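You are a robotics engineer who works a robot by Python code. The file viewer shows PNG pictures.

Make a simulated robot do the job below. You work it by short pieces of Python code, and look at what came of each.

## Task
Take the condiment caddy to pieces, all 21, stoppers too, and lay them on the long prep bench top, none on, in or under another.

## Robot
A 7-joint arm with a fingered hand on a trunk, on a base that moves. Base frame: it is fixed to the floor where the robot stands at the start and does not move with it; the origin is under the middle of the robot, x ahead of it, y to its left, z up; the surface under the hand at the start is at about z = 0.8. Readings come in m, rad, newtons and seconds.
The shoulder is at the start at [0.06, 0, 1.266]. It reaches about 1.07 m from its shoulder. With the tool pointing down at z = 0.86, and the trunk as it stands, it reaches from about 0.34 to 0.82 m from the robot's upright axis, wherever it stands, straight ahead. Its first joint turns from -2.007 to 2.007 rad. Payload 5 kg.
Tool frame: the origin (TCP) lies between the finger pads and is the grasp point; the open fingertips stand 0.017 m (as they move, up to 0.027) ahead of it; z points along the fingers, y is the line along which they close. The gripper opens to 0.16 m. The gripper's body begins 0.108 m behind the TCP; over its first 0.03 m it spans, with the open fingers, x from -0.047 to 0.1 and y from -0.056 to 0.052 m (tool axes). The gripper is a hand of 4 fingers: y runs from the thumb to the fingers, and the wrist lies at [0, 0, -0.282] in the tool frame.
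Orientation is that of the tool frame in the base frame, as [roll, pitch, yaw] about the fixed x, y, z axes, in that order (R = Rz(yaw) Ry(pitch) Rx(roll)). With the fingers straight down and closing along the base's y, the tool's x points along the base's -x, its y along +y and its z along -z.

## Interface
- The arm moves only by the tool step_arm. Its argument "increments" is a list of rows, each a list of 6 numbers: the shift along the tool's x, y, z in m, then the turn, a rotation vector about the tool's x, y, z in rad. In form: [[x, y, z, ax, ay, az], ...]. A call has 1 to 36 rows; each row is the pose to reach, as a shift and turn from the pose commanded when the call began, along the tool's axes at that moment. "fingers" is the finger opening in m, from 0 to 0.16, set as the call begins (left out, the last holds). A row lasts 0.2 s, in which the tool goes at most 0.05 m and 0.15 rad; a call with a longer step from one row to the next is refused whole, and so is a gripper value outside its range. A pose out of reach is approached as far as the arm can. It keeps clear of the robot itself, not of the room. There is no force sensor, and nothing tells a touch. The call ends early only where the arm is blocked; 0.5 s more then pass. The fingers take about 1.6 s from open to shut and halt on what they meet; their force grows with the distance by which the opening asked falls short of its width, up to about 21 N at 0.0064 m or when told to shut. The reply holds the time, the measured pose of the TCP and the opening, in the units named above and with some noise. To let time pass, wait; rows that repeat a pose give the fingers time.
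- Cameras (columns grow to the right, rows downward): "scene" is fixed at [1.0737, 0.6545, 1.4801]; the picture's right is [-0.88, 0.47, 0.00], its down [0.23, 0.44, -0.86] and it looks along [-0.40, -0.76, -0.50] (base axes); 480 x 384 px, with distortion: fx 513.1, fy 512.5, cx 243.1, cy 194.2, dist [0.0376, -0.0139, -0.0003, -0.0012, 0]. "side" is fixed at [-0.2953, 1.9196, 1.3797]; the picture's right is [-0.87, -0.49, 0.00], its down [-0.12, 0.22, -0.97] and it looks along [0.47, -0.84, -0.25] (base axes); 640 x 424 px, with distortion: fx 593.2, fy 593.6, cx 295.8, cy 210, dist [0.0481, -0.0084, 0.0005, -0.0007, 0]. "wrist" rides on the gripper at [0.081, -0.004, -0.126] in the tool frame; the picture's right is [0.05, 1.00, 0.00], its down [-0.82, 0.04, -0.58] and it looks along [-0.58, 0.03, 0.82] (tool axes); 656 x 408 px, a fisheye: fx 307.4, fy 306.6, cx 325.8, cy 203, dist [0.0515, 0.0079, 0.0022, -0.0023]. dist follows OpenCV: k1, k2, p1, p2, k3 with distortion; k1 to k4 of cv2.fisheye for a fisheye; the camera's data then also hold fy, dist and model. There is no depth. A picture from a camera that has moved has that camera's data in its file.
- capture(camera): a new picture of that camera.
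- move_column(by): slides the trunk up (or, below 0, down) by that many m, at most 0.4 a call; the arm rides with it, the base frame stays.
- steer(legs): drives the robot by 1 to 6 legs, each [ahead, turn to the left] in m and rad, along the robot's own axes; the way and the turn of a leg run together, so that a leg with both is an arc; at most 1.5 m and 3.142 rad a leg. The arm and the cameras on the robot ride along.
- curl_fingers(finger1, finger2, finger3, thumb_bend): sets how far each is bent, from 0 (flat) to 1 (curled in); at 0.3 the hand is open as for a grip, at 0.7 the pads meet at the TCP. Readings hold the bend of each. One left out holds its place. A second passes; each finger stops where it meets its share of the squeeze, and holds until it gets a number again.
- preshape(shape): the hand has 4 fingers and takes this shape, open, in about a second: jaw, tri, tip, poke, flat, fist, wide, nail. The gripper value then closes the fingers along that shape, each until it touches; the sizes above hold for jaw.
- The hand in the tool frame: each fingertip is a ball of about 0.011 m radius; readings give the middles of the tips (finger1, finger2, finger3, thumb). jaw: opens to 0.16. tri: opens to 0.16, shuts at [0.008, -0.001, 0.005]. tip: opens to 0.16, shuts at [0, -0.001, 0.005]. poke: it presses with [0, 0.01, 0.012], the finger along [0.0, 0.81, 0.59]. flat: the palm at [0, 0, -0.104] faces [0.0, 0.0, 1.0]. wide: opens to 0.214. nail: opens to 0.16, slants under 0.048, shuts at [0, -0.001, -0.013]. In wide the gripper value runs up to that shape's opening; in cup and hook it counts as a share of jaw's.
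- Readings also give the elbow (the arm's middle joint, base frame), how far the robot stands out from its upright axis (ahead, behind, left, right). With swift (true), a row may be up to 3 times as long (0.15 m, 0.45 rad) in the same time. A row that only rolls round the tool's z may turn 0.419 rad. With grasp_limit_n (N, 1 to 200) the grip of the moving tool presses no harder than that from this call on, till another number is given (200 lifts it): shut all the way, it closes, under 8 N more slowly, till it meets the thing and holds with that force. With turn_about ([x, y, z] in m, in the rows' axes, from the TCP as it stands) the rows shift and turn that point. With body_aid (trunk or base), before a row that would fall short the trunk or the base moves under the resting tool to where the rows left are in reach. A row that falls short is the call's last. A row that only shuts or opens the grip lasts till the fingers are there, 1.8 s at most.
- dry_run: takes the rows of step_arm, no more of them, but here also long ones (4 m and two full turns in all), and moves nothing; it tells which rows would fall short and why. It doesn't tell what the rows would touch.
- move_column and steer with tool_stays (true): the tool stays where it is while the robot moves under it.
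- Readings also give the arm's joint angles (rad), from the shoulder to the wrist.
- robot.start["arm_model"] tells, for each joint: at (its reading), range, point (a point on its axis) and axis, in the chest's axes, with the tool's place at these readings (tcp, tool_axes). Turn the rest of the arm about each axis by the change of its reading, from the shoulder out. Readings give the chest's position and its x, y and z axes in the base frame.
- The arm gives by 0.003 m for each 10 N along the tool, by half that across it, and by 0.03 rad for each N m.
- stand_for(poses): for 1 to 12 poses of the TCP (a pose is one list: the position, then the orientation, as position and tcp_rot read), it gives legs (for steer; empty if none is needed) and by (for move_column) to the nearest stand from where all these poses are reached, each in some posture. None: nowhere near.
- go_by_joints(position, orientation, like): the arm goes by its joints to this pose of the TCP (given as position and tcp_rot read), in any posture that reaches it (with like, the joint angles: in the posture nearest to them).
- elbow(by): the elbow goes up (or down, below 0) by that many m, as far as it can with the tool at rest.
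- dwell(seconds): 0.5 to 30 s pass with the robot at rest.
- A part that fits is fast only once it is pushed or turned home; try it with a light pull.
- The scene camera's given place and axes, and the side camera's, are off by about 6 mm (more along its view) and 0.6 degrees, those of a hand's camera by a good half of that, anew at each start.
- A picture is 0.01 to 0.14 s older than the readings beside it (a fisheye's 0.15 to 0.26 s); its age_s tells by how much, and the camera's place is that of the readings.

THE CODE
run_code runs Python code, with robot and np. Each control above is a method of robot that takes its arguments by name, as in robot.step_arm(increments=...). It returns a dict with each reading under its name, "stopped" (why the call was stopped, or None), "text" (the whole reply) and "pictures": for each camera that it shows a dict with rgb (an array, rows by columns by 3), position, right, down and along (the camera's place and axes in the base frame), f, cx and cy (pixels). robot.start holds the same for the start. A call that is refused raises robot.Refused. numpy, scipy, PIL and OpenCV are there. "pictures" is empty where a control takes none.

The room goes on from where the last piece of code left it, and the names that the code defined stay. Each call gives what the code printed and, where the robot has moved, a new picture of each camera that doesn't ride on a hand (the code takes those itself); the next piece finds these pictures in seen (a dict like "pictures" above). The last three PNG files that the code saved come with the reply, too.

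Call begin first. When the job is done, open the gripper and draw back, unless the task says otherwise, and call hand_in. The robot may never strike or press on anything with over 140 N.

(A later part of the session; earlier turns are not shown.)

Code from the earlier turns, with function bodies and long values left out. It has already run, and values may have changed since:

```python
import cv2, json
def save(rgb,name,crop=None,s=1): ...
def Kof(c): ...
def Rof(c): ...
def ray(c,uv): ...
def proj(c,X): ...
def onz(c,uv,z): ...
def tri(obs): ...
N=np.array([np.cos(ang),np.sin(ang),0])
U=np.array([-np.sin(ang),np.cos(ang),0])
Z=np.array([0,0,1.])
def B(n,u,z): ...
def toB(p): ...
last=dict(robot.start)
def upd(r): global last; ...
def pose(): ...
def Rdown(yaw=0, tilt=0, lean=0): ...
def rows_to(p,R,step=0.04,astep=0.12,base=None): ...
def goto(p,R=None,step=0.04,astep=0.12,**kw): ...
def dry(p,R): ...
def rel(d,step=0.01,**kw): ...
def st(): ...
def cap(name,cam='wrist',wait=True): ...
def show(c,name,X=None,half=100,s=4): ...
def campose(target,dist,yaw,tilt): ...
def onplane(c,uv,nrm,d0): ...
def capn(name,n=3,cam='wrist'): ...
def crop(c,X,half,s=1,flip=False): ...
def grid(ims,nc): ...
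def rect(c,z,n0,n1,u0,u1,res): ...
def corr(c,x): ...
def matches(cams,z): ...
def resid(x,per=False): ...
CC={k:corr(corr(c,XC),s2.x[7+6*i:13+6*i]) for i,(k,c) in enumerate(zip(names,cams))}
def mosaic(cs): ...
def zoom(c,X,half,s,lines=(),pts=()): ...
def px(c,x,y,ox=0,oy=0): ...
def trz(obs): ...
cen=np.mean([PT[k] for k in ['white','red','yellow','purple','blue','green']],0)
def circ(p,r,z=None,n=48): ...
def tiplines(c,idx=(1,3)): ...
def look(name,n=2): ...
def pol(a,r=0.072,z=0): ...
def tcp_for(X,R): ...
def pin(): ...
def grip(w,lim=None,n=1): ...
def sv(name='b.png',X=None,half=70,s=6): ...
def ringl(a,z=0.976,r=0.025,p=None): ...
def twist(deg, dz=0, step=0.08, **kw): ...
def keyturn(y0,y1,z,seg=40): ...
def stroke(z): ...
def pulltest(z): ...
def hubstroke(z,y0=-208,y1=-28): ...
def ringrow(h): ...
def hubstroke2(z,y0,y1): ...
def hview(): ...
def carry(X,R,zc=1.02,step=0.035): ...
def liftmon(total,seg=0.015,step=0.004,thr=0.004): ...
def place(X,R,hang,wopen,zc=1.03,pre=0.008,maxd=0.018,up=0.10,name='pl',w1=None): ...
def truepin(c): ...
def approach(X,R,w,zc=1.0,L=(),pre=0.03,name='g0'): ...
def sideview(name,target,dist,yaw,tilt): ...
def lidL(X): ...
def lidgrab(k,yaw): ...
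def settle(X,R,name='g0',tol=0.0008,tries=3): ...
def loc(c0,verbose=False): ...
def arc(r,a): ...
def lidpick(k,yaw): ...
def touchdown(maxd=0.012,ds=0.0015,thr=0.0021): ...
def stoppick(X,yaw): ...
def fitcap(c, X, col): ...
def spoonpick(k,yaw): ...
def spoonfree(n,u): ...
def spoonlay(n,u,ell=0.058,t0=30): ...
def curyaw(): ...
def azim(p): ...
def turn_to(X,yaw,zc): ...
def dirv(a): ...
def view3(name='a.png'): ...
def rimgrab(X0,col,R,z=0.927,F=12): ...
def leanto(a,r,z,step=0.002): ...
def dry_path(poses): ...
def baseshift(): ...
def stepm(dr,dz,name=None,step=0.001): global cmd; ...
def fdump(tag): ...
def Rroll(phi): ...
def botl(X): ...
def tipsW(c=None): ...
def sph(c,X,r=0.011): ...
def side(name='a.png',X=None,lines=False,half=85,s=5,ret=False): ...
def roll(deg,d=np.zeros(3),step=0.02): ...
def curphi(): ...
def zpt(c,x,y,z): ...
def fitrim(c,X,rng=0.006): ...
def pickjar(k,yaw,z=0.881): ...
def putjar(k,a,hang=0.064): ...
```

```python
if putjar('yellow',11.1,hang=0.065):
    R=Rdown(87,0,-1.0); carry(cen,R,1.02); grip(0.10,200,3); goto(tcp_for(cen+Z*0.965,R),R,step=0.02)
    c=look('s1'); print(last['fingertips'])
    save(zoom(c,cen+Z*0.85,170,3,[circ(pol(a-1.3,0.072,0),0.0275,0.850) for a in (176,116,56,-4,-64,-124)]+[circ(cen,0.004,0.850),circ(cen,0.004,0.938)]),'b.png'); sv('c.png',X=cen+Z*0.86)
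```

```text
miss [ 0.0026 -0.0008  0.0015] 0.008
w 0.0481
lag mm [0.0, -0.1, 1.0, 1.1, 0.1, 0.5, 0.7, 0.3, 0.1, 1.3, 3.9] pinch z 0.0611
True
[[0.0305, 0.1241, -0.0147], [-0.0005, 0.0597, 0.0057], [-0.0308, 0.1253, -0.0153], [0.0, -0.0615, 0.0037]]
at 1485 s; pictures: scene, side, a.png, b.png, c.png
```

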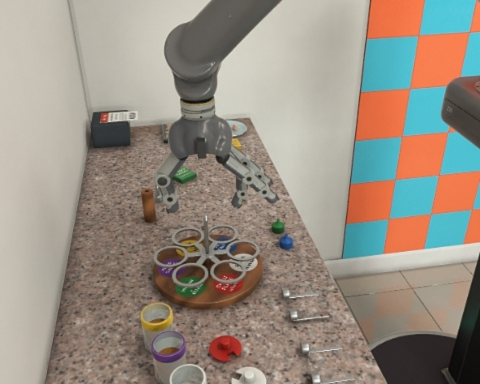

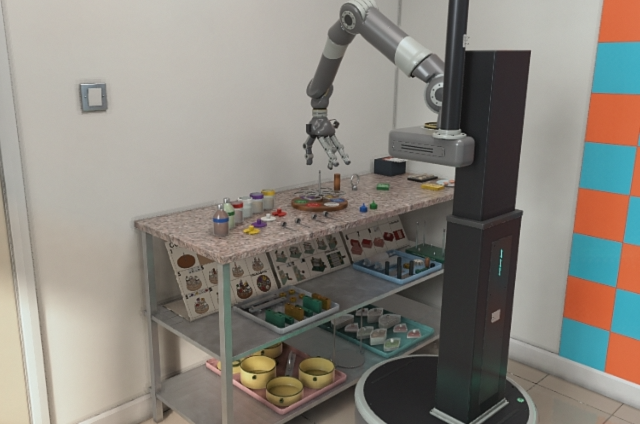

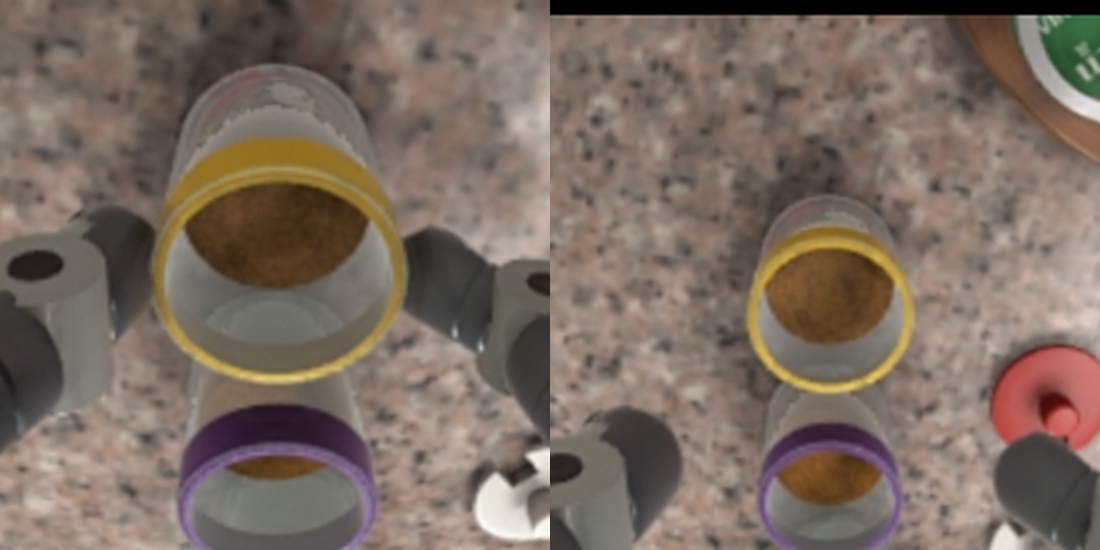

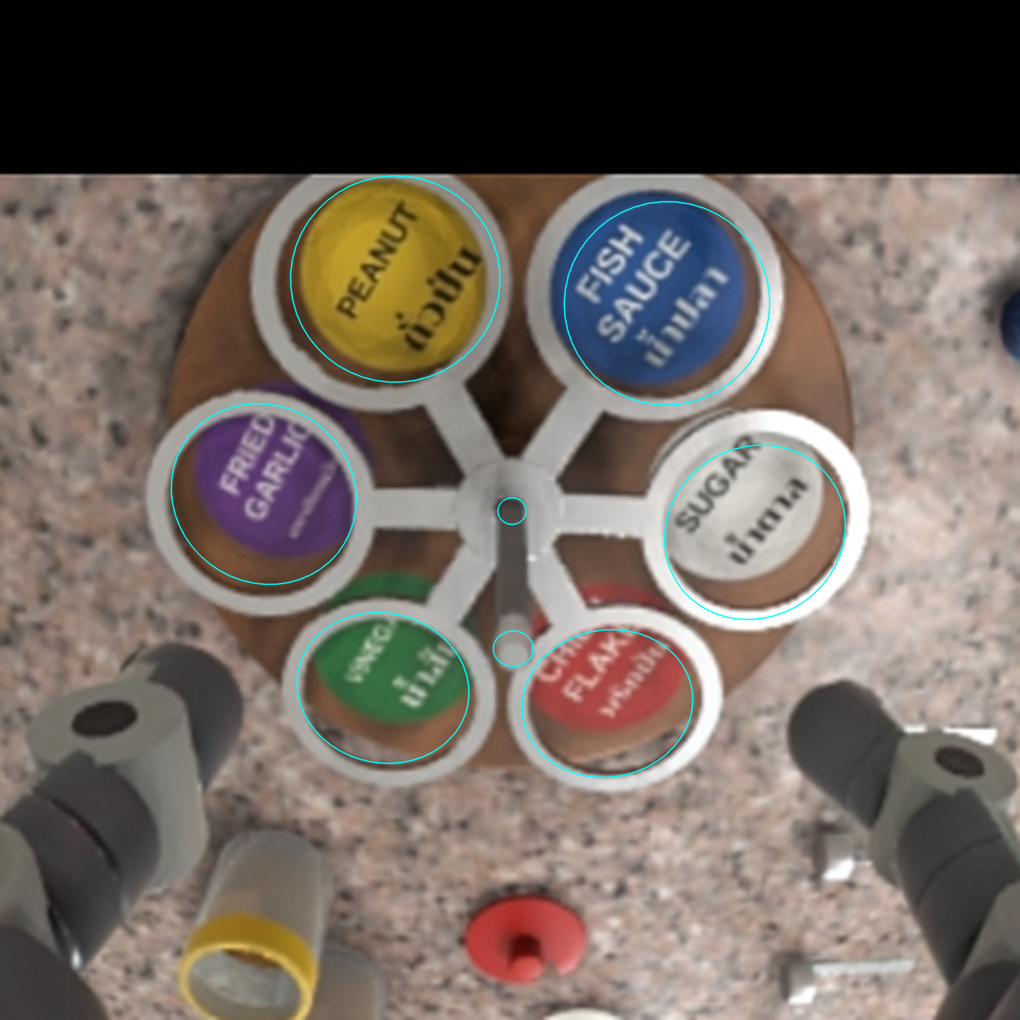

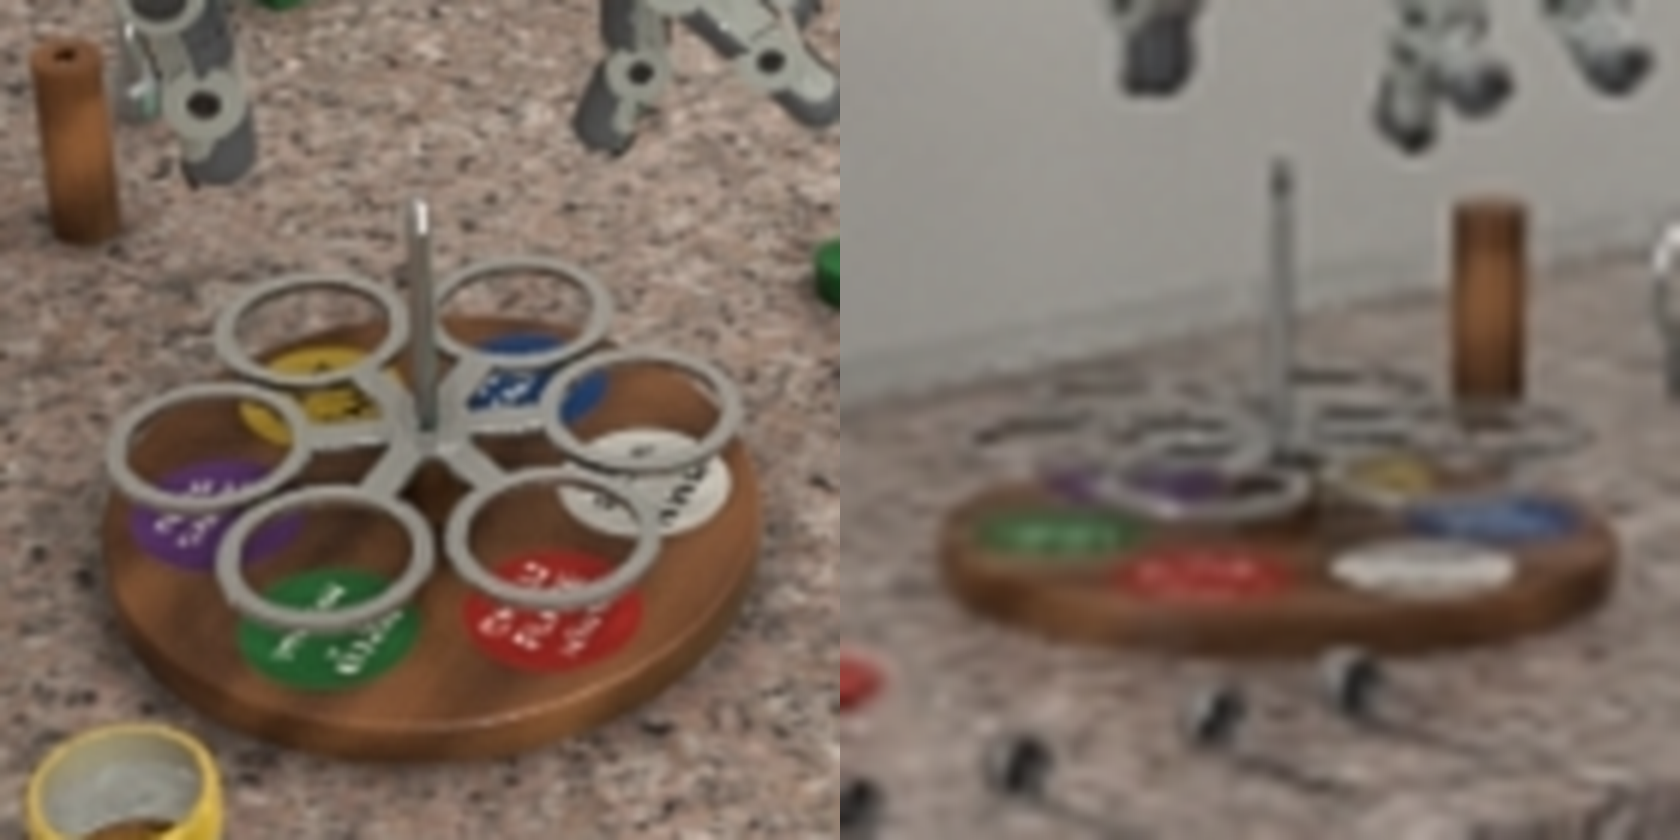

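```python
c1=CC['s1']
goto(tcp_for(cen+Z*0.965-U*0.07,R),R,step=0.02); c2=look('s2')
goto(tcp_for(cen+Z*0.965,R),R,step=0.02); goto(tcp_for(cen+Z*0.89,R),R,step=0.015); c3=look('s3')
from scipy.ndimage import map_coordinates
from scipy.optimize import minimize
def feat(c):
    im=cv2.GaussianBlur(c['rgb'].astype(np.float32),(0,0),0.8); mx=im.max(2); mn=im.min(2)
    return np.clip(1-(mx-mn)/(0.25*mx+1),0,1)*np.clip(mn/130,0,1)
Fs=[(c,feat(c)) for c in (c1,c2,c3)]
def score(p):
    a0,rr,z,dn,du=p; s=0
    for c,F in Fs:
        for a in (176,116,56,-4,-64,-124):
            C=pol(a+a0,rr/1000,0)+N*dn/1000+U*du/1000
            for r_,w_ in ((0.0292,1),(0.033,1),(0.0262,-1),(0.0358,-1)):
                uv=proj(c,circ(C,r_,z/1000)); s+=w_*map_coordinates(F,[uv[:,1],uv[:,0]],order=1,cval=0.3).mean()
    return -s
res=minimize(score,[1.3,73,851,0,0],method='Nelder-Mead',options=dict(initial_simplex=np.array([1.3,73,851,0,0])+np.vstack([np.zeros(5),np.eye(5)]),xatol=0.02)); print(res.x,res.fun)
a0,rr,zr,dn,du=res.x
L=[circ(pol(a+a0,rr/1000,0)+N*dn/1000+U*du/1000,r_,zr/1000) for a in (176,116,56,-4,-64,-124) for r_ in (0.0278,0.0344)]
save(np.hstack([zoom(c2,cen+Z*0.85,170,2.6,L),zoom(c3,cen+Z*0.85,170,2.6,L)]),'a.png')
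```

```text
[  1.3532  72.0268 851.5494   0.7366  -0.4807] -21.659589767456055
at 1490 s; pictures: scene, side, a.png
```

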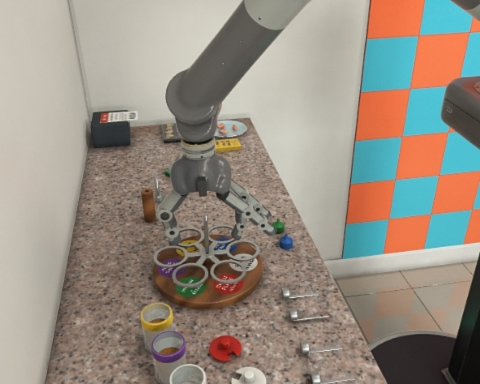

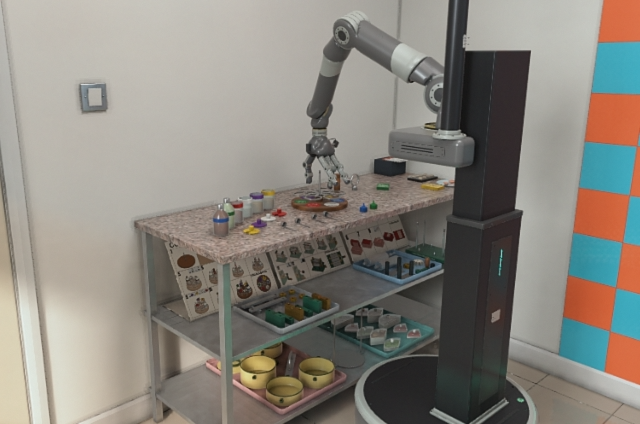

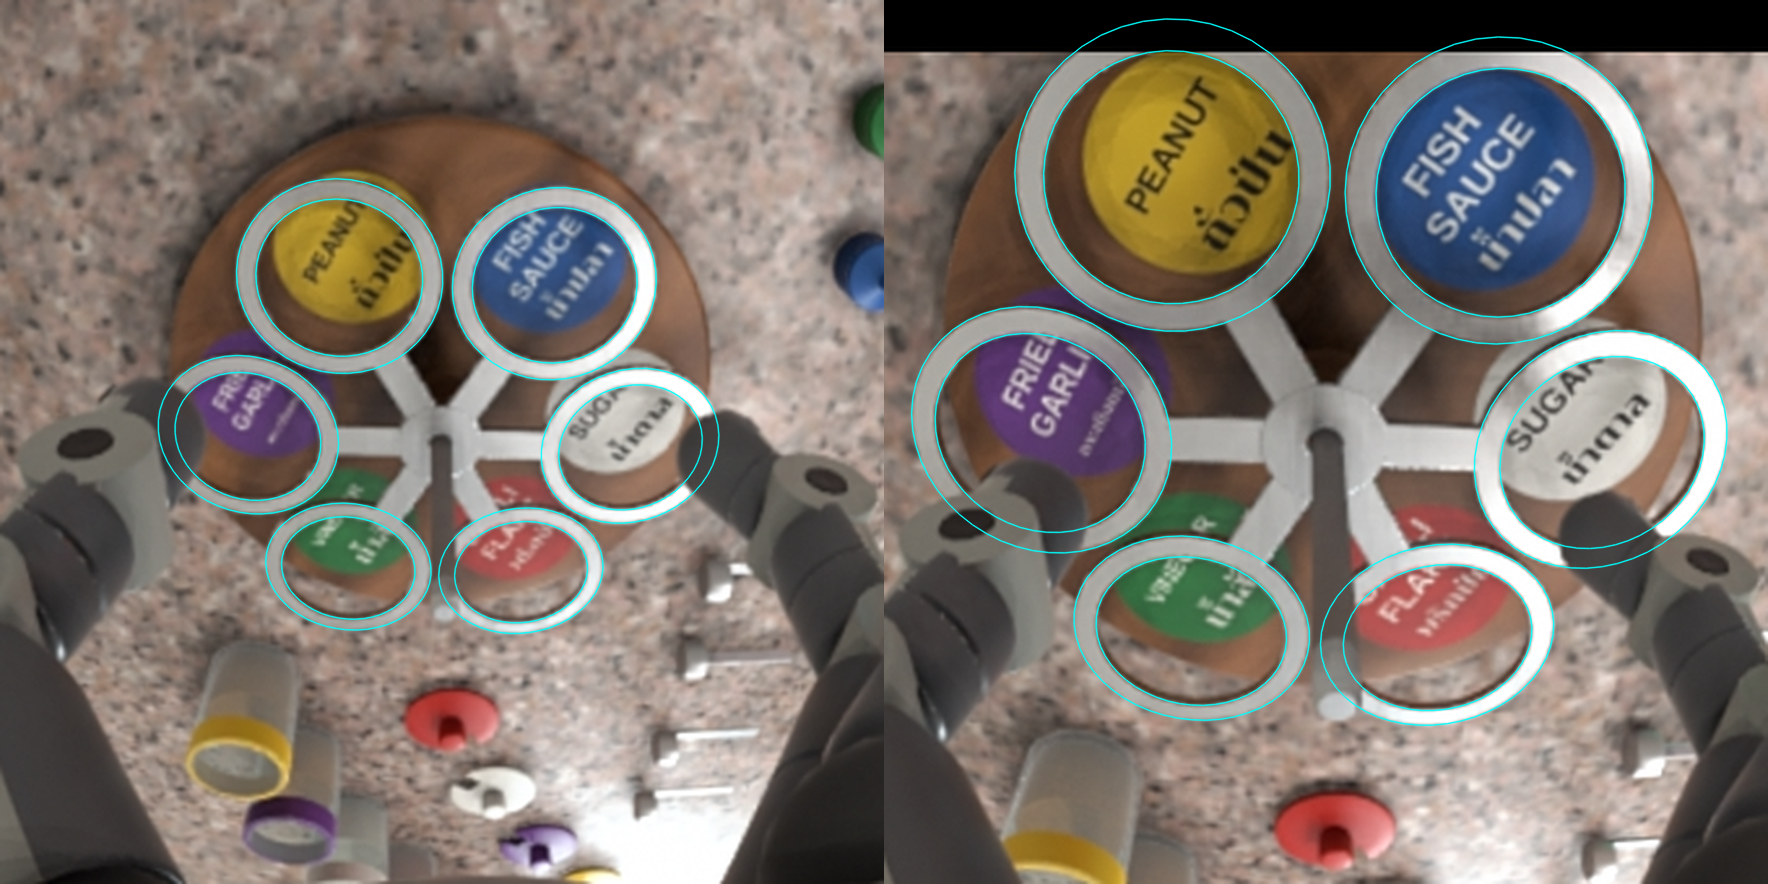

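```python
R=Rdown(87.35,0,-1.0); XC0=cen+N*0.0004-U*0.0003
grip(0.105,10,2); X=XC0+Z*0.849
goto(tcp_for(X+Z*0.02,R),R,step=0.01); c=settle(X+Z*0.02,R,tries=1); rel(X+Z*0.006-truepin(c),step=0.005); c=settle(X,R,tries=3,tol=0.0013)
print([toB(t) for t in tipsW(c)]); save(zoom(c,pin(),190,2.6),'a.png'); sv('b.png',X=cen+Z*0.88)
```

```text
settled err mm [ 0.0678 -0.2161  4.1981]
settled err mm [ 1.1312 -0.6396 -1.557 ]
[array([0.6265, 0.0936, 0.8694]), array([0.6883, 0.1209, 0.8481]), array([0.6284, 0.1549, 0.8701]), array([0.8165, 0.1149, 0.8479])]
at 1496 s; pictures: scene, side, a.png, b.png
```

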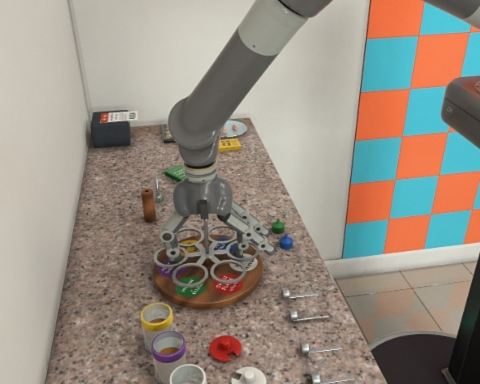

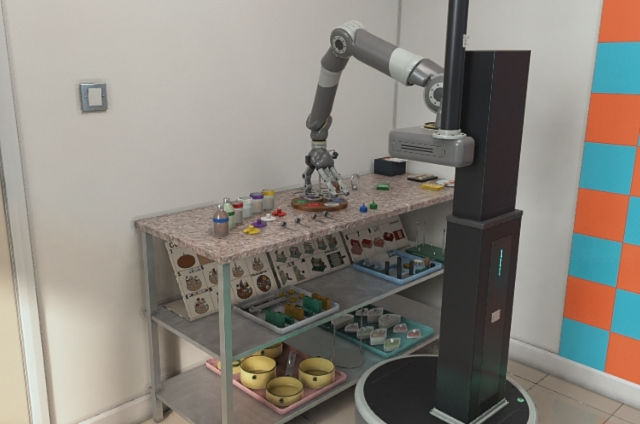

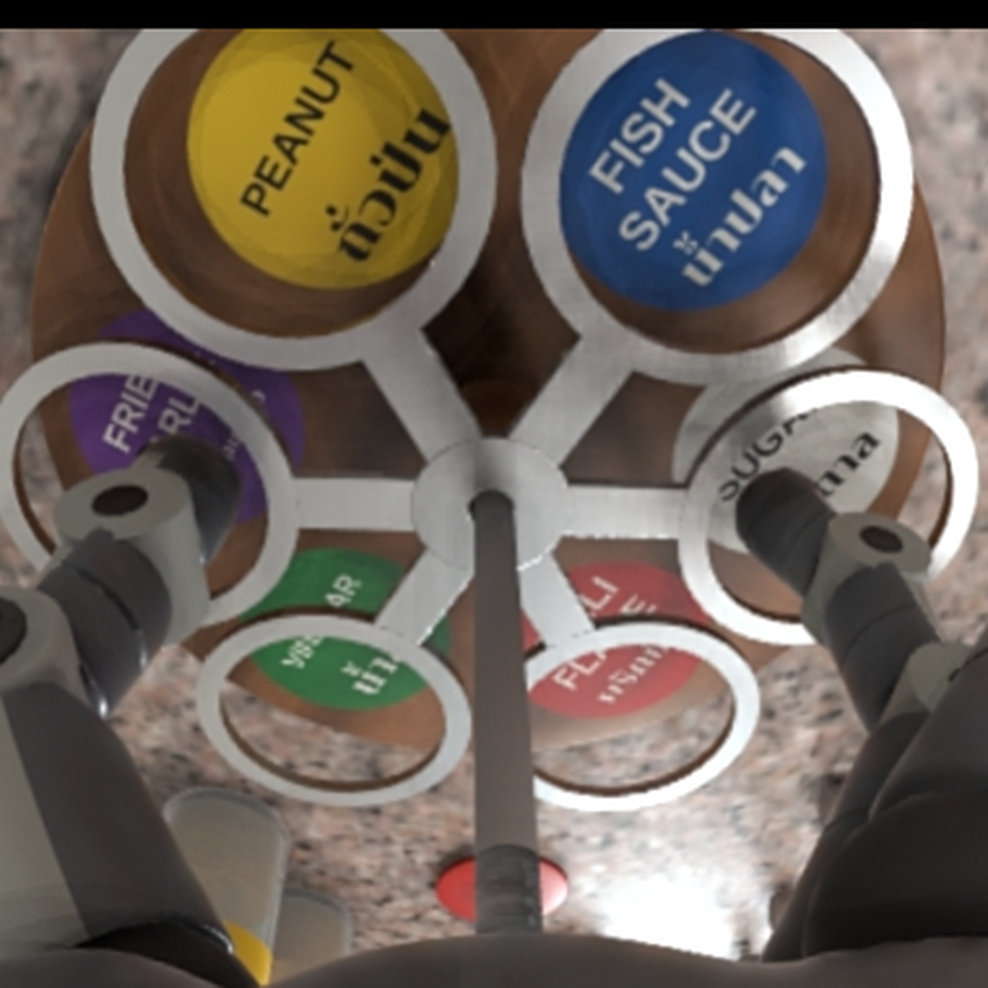

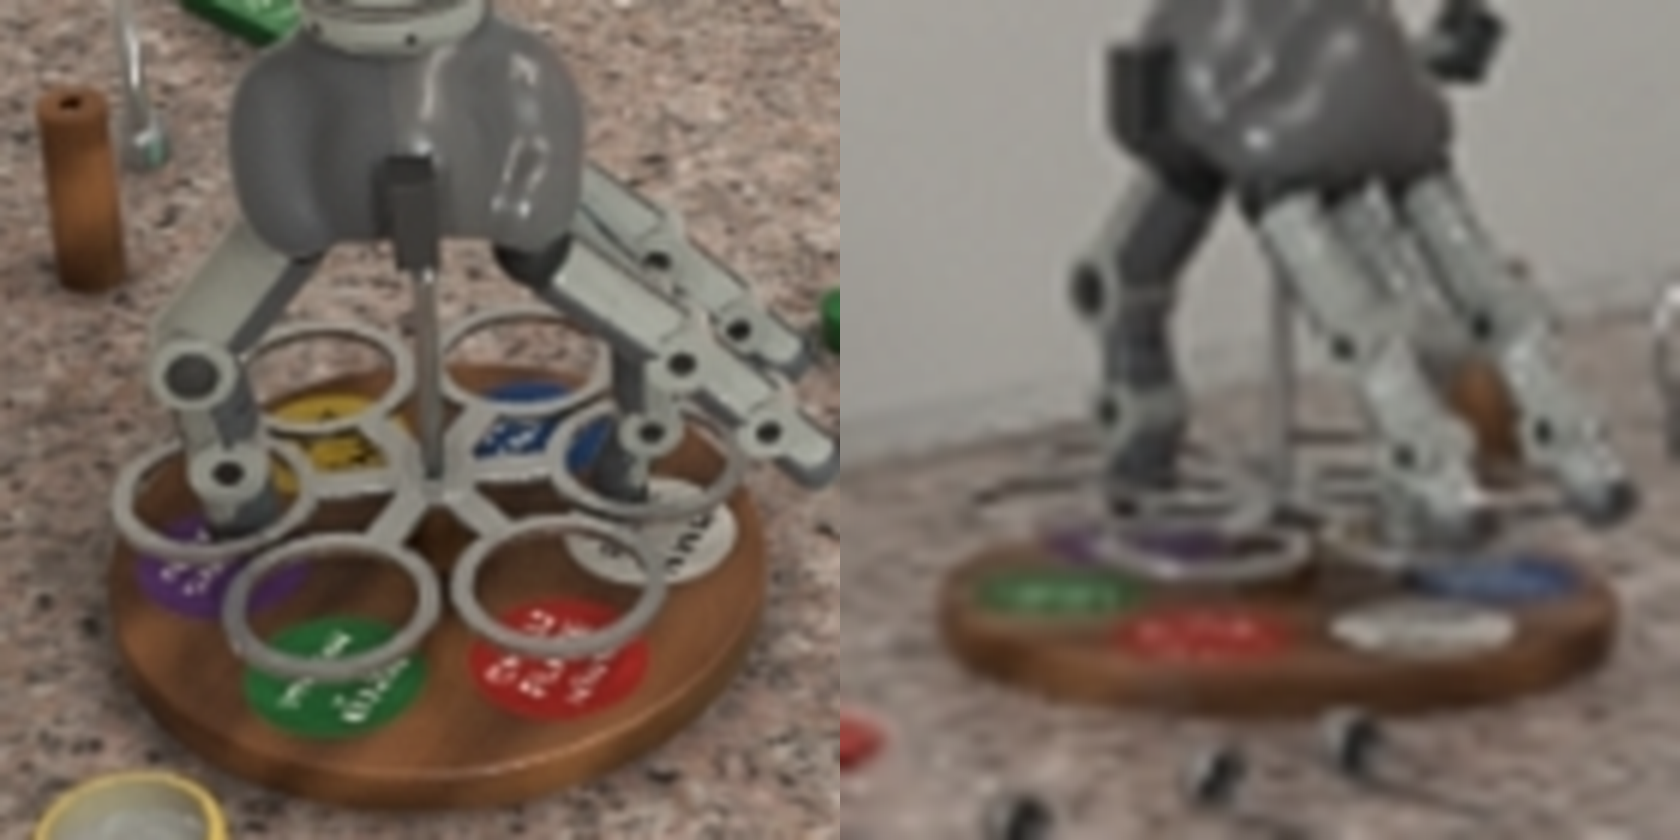

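```python
print(last['bend'])
for k in range(2):
    upd(robot.curl_fingers(finger2=0.56,thumb_bend=0.56)); upd(robot.dwell(seconds=0.5)); print(last['bend'],last['gripper_width'],last['fingertips'])
c=look('s0'); print([toB(t) for t in tipsW(c)]); save(zoom(c,pin(),190,2.6),'a.png'); sv('b.png',X=cen+Z*0.88); print(baseshift())
```

```text
[0.02, 0.44, 0.01, 0.45]
[0.02, 0.48, 0.01, 0.51] 0.1643 [[0.0305, 0.1241, -0.0147], [0.0005, 0.0551, 0.0058], [-0.0308, 0.1253, -0.0153], [-0.0006, -0.0516, 0.0053]]
[0.02, 0.47, 0.01, 0.51] 0.1639 [[0.0305, 0.1241, -0.0147], [-0.0004, 0.0555, 0.0063], [-0.0308, 0.1253, -0.0153], [-0.0006, -0.0516, 0.0053]]
[array([0.6271, 0.094 , 0.8674]), array([0.6969, 0.1212, 0.8454]), array([0.6292, 0.1553, 0.868 ]), array([0.8039, 0.1157, 0.8448])]
[(-0.25, 0.0), (0.0, 0.0), (0.0, -0.25)]
at 1499 s; pictures: scene, side, a.png, b.png
```

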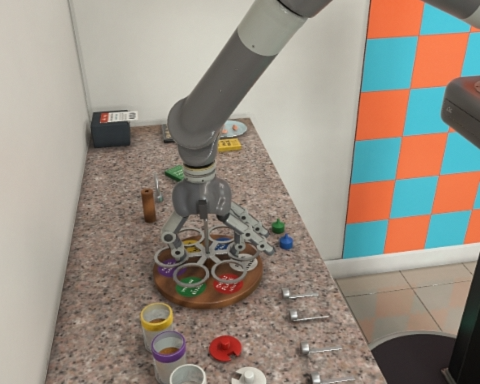

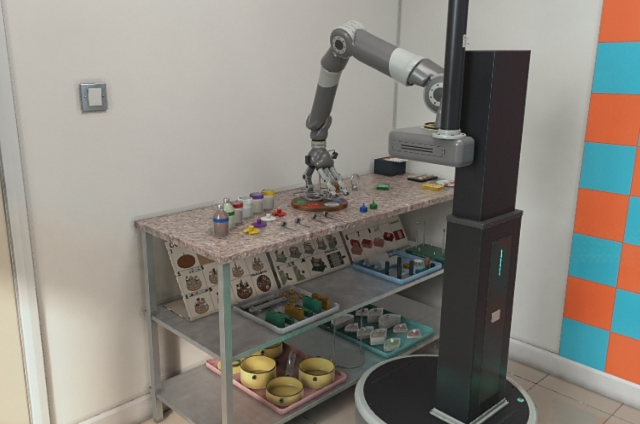

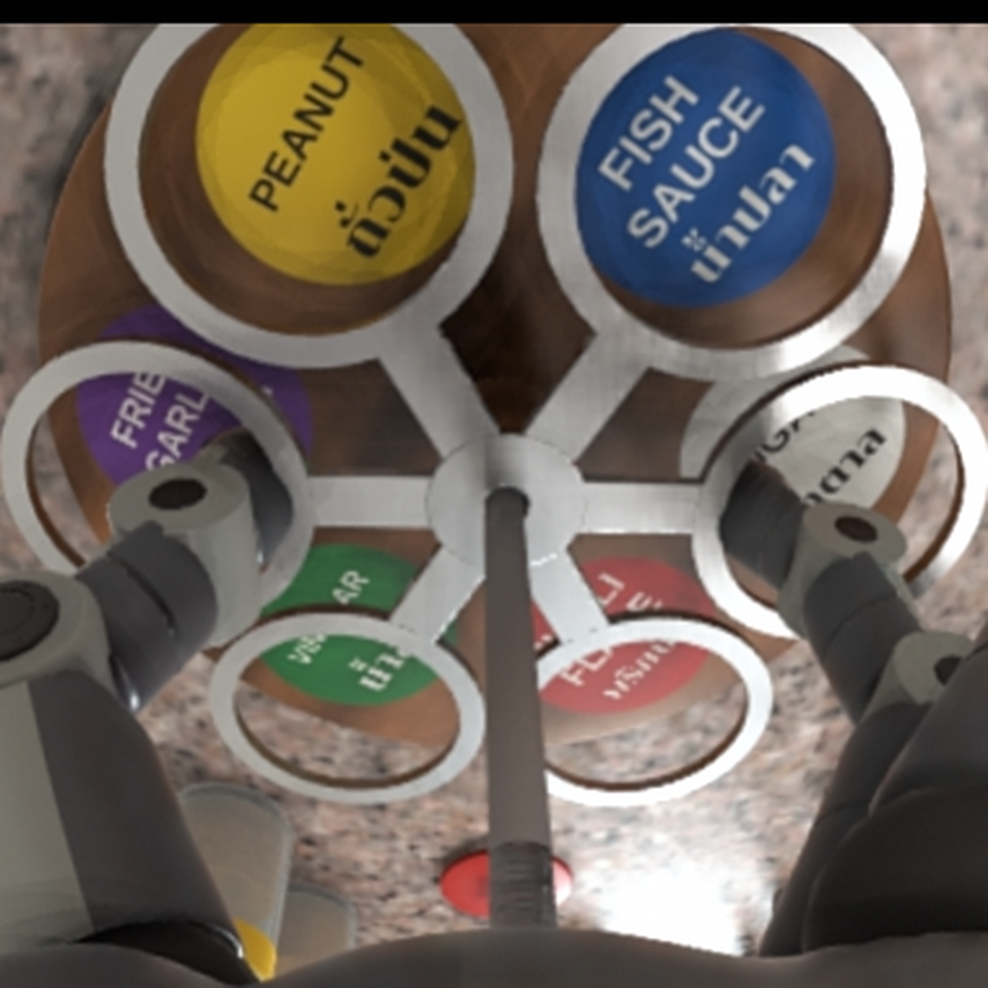

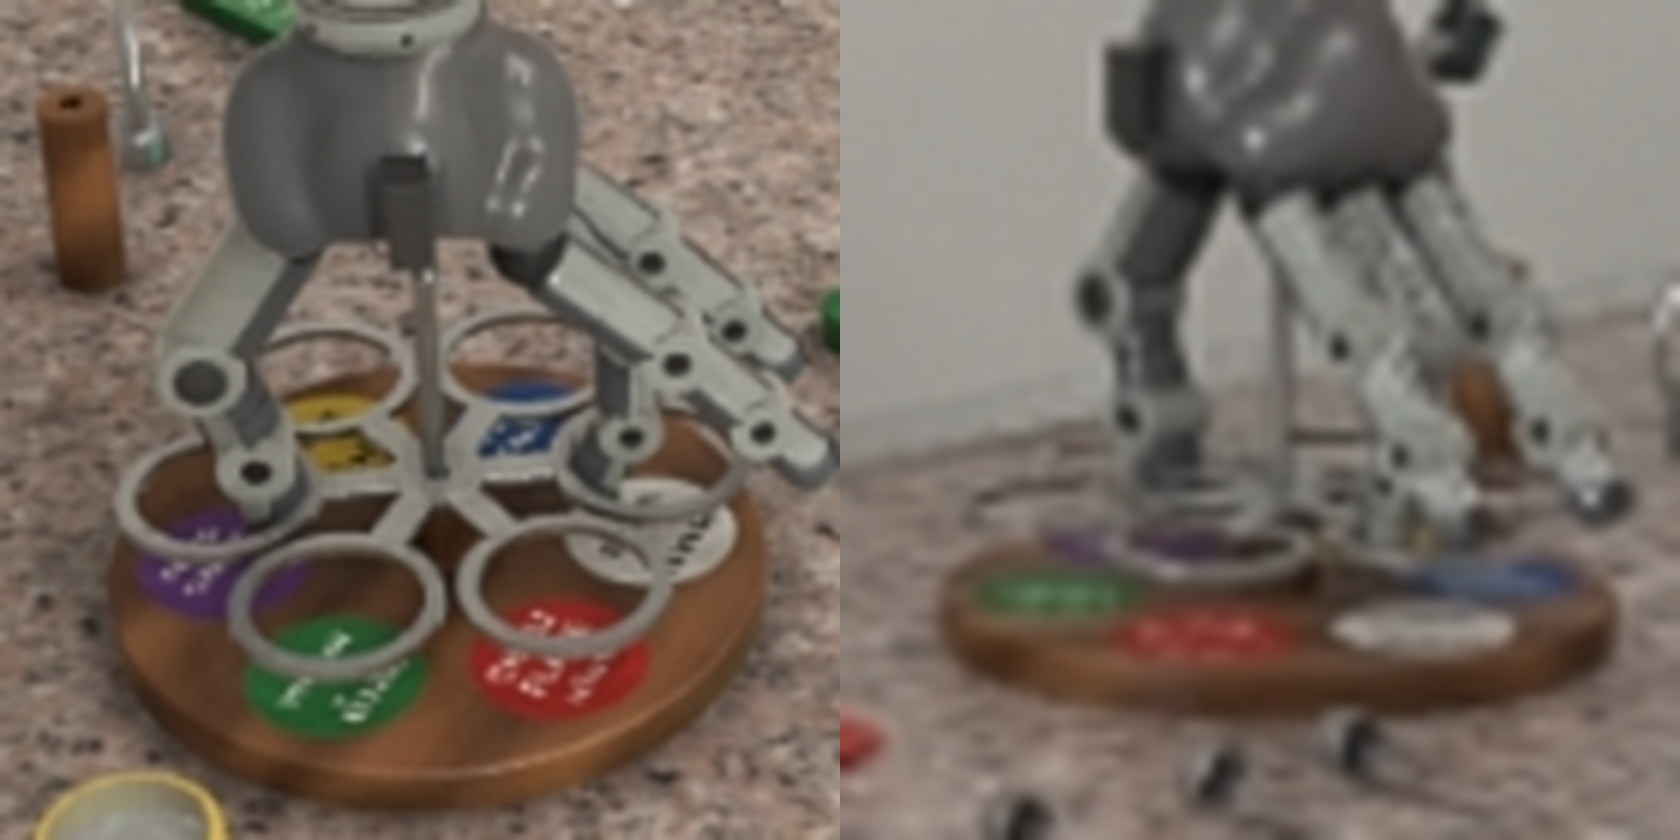

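```python
rel(Z*0.006+N*0.0008,step=0.003); ims=[]
for k in range(2):
    ok=liftmon(0.02,seg=0.01,step=0.004)
    s_=capn('scene',2,'scene'); ims.append(crop(s_,cen+Z*0.88,75,4)); print(toB(pin()),last['fingertips'][1],last['fingertips'][3])
    if not ok: break
c=look('s0'); print([toB(t) for t in tipsW(c)]); ims.append(zoom(c,pin(),150,2)); save(np.hstack(ims),'a.png'); sv('b.png',X=cen+Z*0.88); print(baseshift())
```

```text
[(-3.2, 0.162), (-3.5, 0.1524)]
[0.7501 0.1196 0.8694] [0.0002, 0.0485, 0.0061] [-0.0001, -0.0393, 0.004]
[(-0.5, 0.1498), (-0.8, 0.1498)]
[0.7513 0.1202 0.8902] [0.0002, 0.0485, 0.0061] [0.0003, -0.0372, 0.0033]
[array([0.6268, 0.0948, 0.9127]), array([0.7036, 0.1211, 0.8909]), array([0.6288, 0.156 , 0.9134]), array([0.7892, 0.1164, 0.8925])]
[(0.25, 0.0), (0.75, 0.0), (1.0, 0.0)]
at 1505 s; pictures: scene, side, a.png, b.png
```

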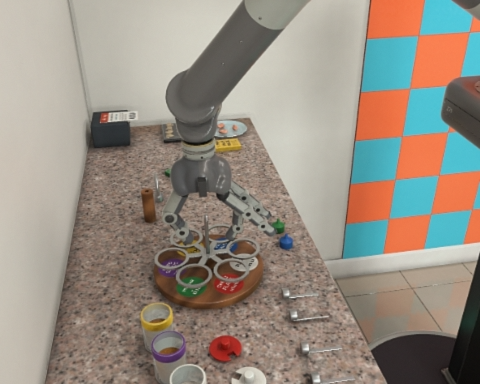

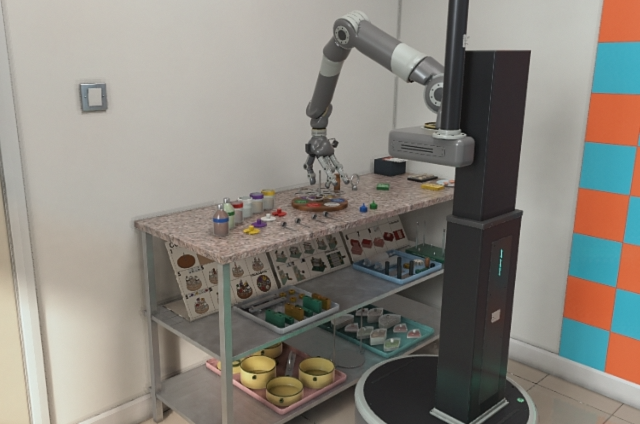

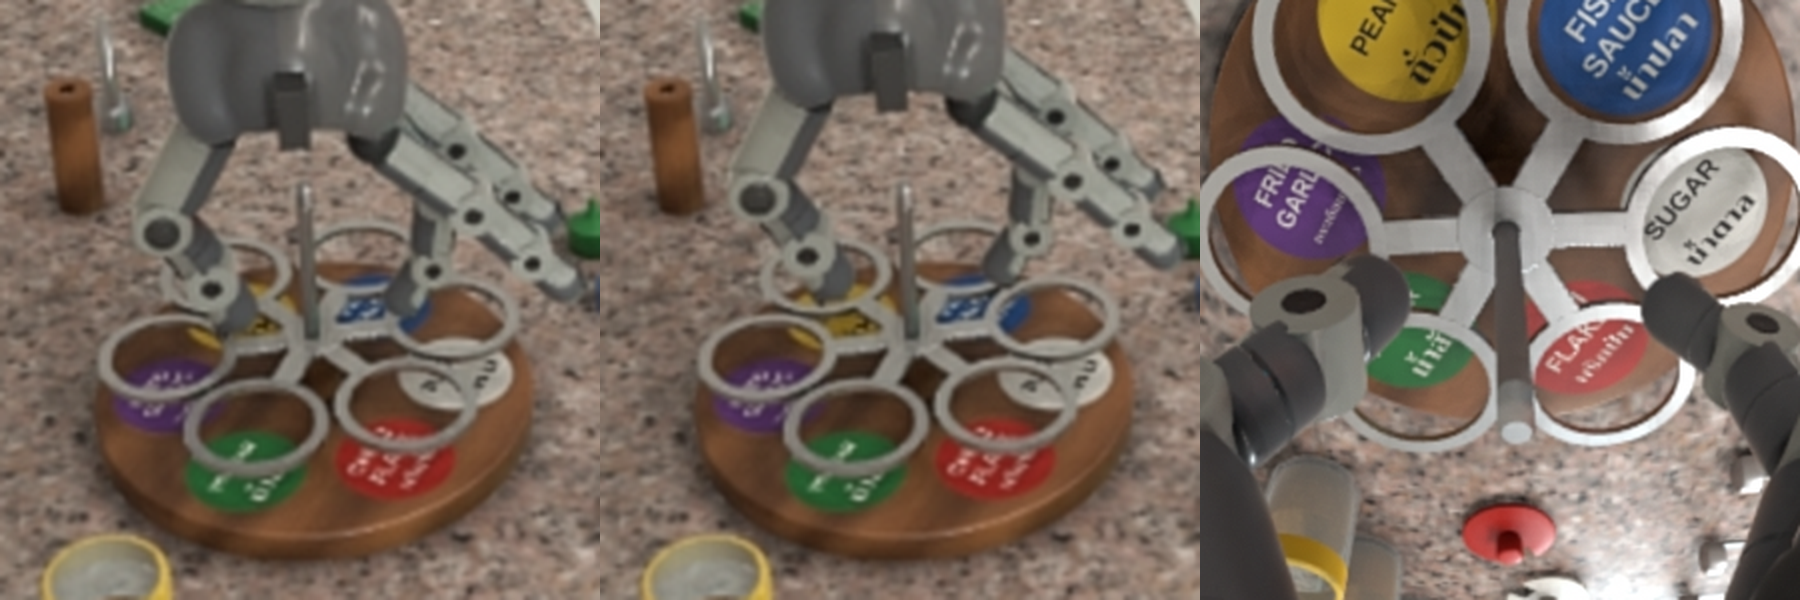

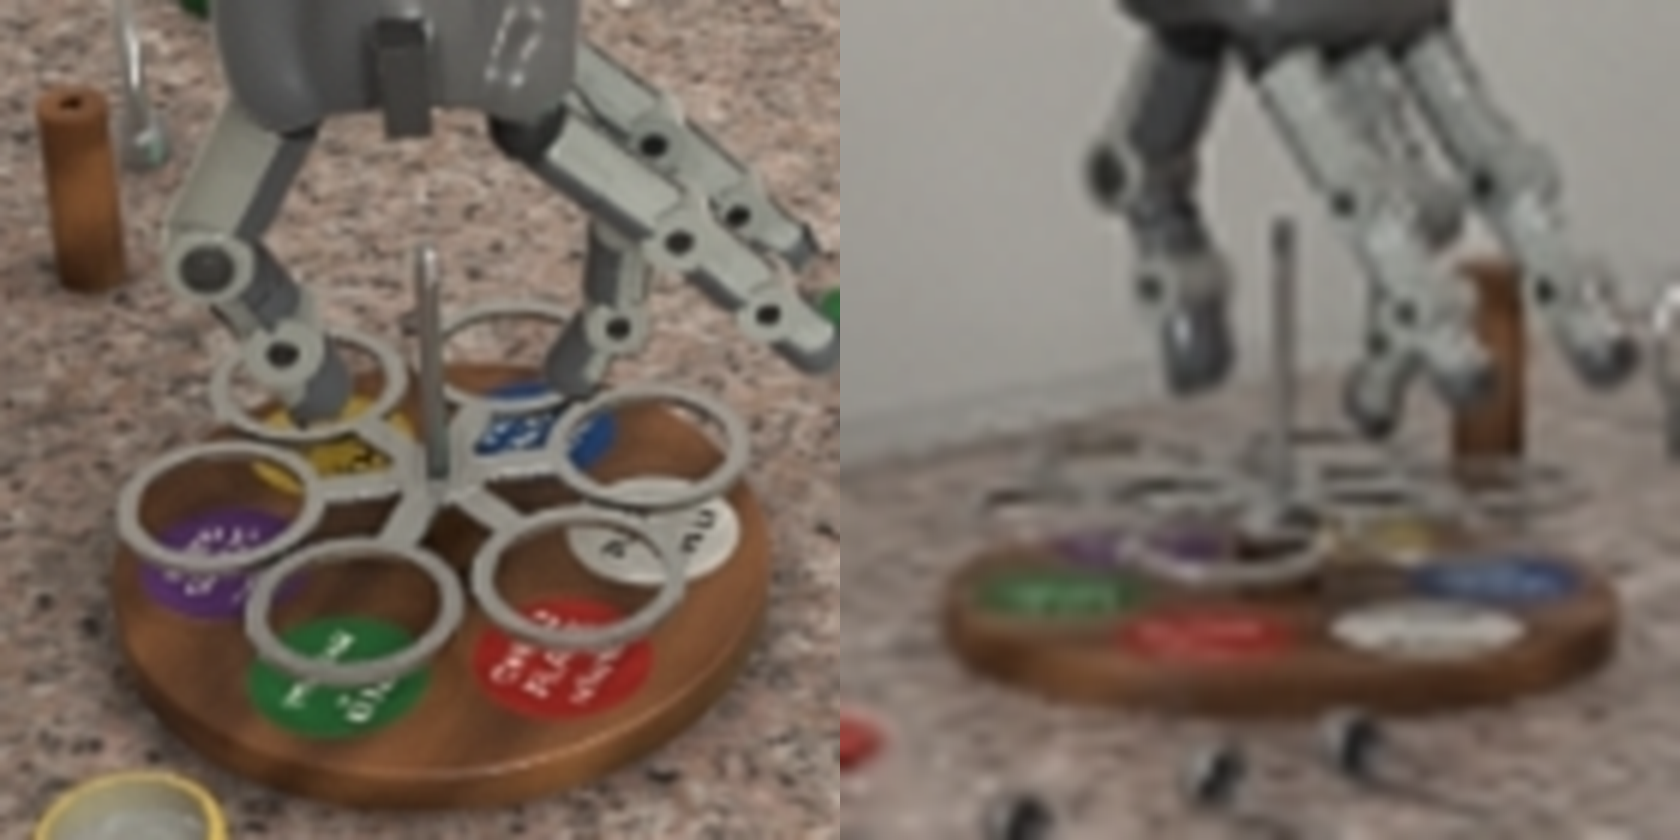

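```python
grip(0.105,200,3); print(last['shape'],last['fingertips'])
c3=look('s3'); goto(tcp_for(cen+Z*0.965-U*0.02,R),R,step=0.02); c2=look('s2')
Fs=[(c,feat(c)) for c in (c2,c3)]
best=None
for a_ in (4,7,10):
    p0=np.array([a_,72,851.5,-1,0]); res=minimize(score,p0,method='Nelder-Mead',options=dict(initial_simplex=p0+np.vstack([np.zeros(5),np.eye(5)]),xatol=0.02))
    if best is None or res.fun<best.fun: best=res
print(best.x,best.fun); a0,rr,zr,dn,du=best.x; XC0=cen+N*dn/1000+U*du/1000
L=[circ(pol(a+a0,rr/1000,0)+N*dn/1000+U*du/1000,r_,zr/1000) for a in (176,116,56,-4,-64,-124) for r_ in (0.0278,0.0344)]+[circ(XC0,0.004,0.938)]
save(np.hstack([zoom(c2,cen+Z*0.85,170,2.6,L),zoom(c3,cen+Z*0.85,170,2.6,L)]),'a.png')
```

```text
tip [[0.0305, 0.1241, -0.0147], [0.0004, 0.0624, 0.0058], [-0.0308, 0.1253, -0.0153], [0.0001, -0.0638, 0.0039]]
[  6.2199  71.8725 851.6616  -0.8225  -0.4098] -14.798893928527832
at 1508 s; pictures: scene, side, a.png
```

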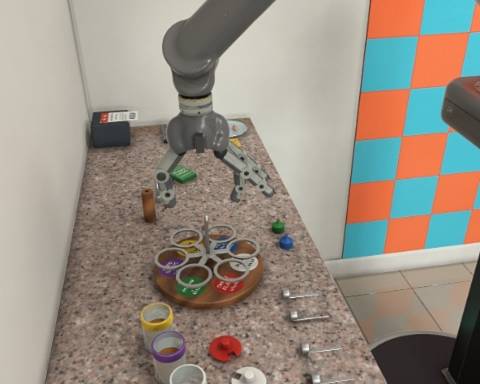

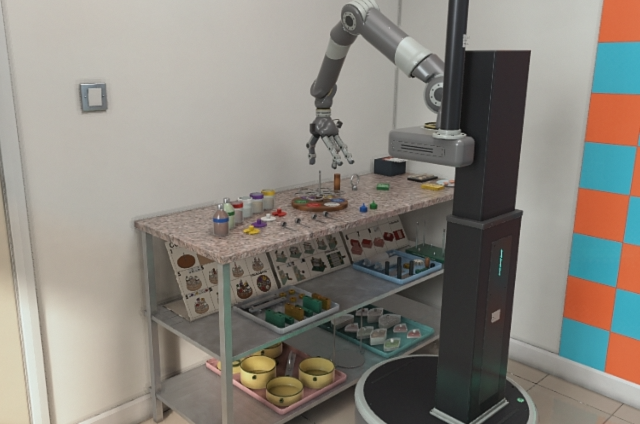

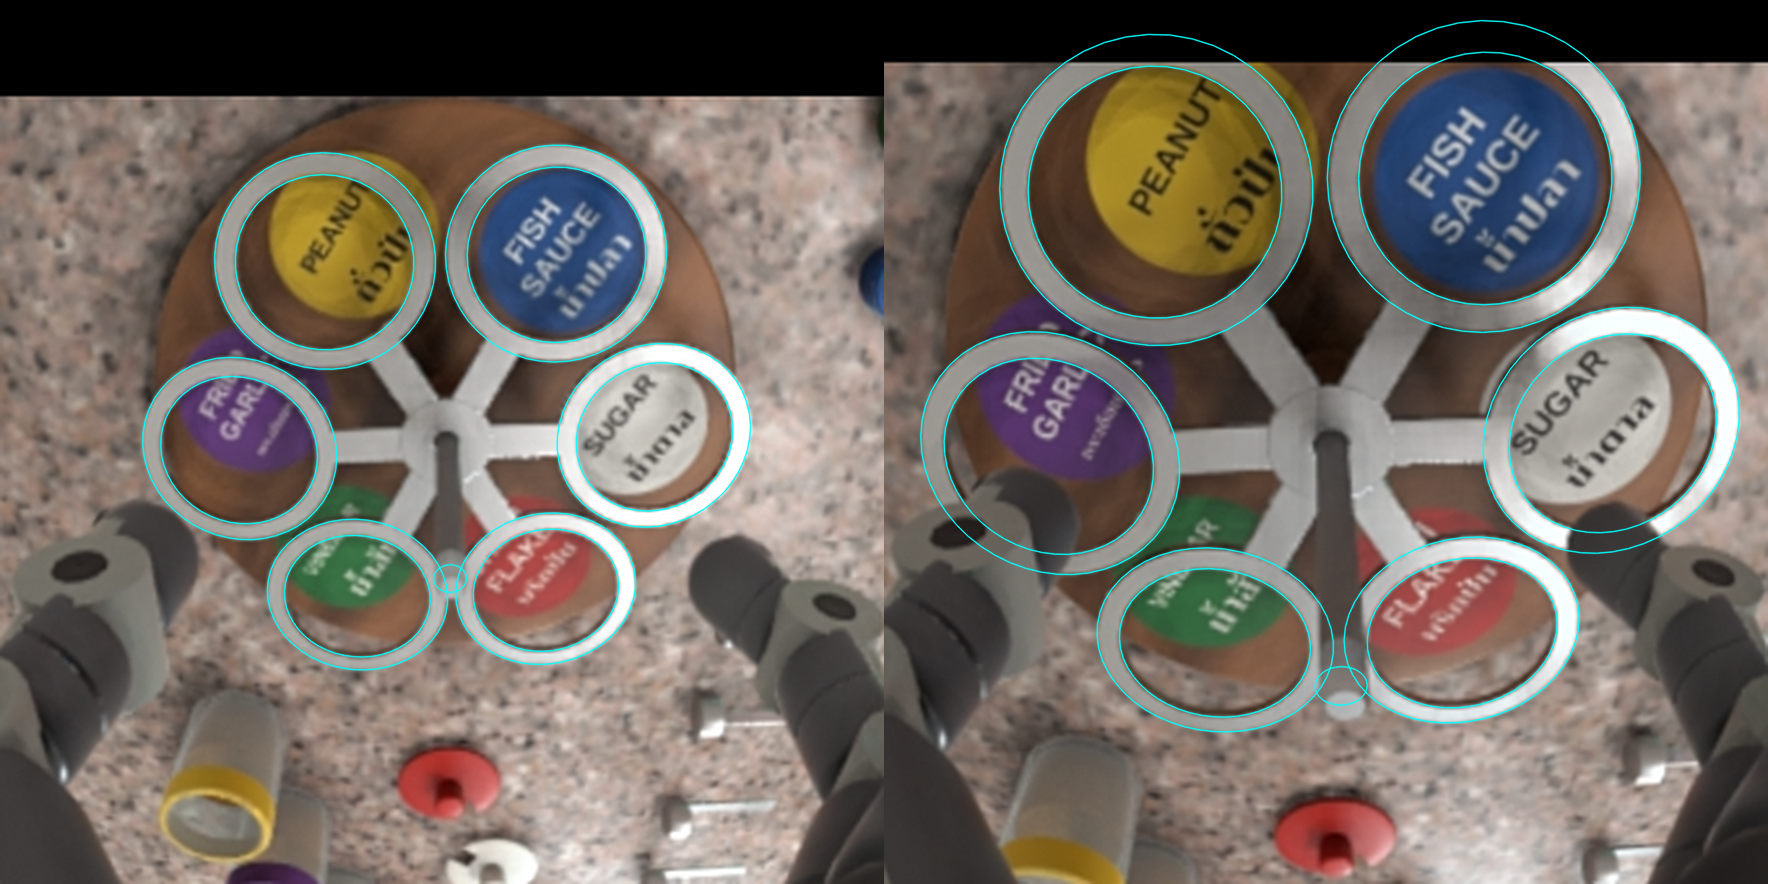

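```python
R=Rdown(86+a0,0,-1.0); X=XC0+Z*0.848
goto(tcp_for(X+Z*0.06,R),R,step=0.02); goto(tcp_for(X+Z*0.02,R),R,step=0.01); c=settle(X+Z*0.02,R,tries=1); rel(X+Z*0.006-truepin(c),step=0.005); c=settle(X,R,tries=5,tol=0.0012)
print([toB(t) for t in tipsW(c)])
grip(0.07,16,5); print(last['bend'],last['gripper_width'],last['fingertips'])
c=look('s0'); print([toB(t) for t in tipsW(c)]); save(zoom(c,pin(),230,2.2),'a.png'); sv('b.png',X=cen+Z*0.88); print(baseshift())
```

```text
settled err mm [0.7251 0.1591 1.6256]
settled err mm [-0.3483 -1.0919 -0.3196]
[array([0.6263, 0.082 , 0.8689]), array([0.6865, 0.1145, 0.8477]), array([0.6228, 0.1432, 0.8698]), array([0.8141, 0.1199, 0.8479])]
[0.17, 0.55, 0.17, 0.49] 0.0729 [[0.0299, 0.1074, -0.0012], [-0.0005, 0.0408, 0.0056], [-0.0301, 0.1073, -0.002], [-0.0001, -0.0557, 0.0044]]
[array([0.6399, 0.0838, 0.8561]), array([0.7069, 0.116 , 0.8476]), array([0.6395, 0.1432, 0.8561]), array([0.8034, 0.1191, 0.8475])]
[(0.25, 0.0), (0.5, 0.0), (1.0, 0.0)]
at 1519 s; pictures: scene, side, a.png, b.png
```

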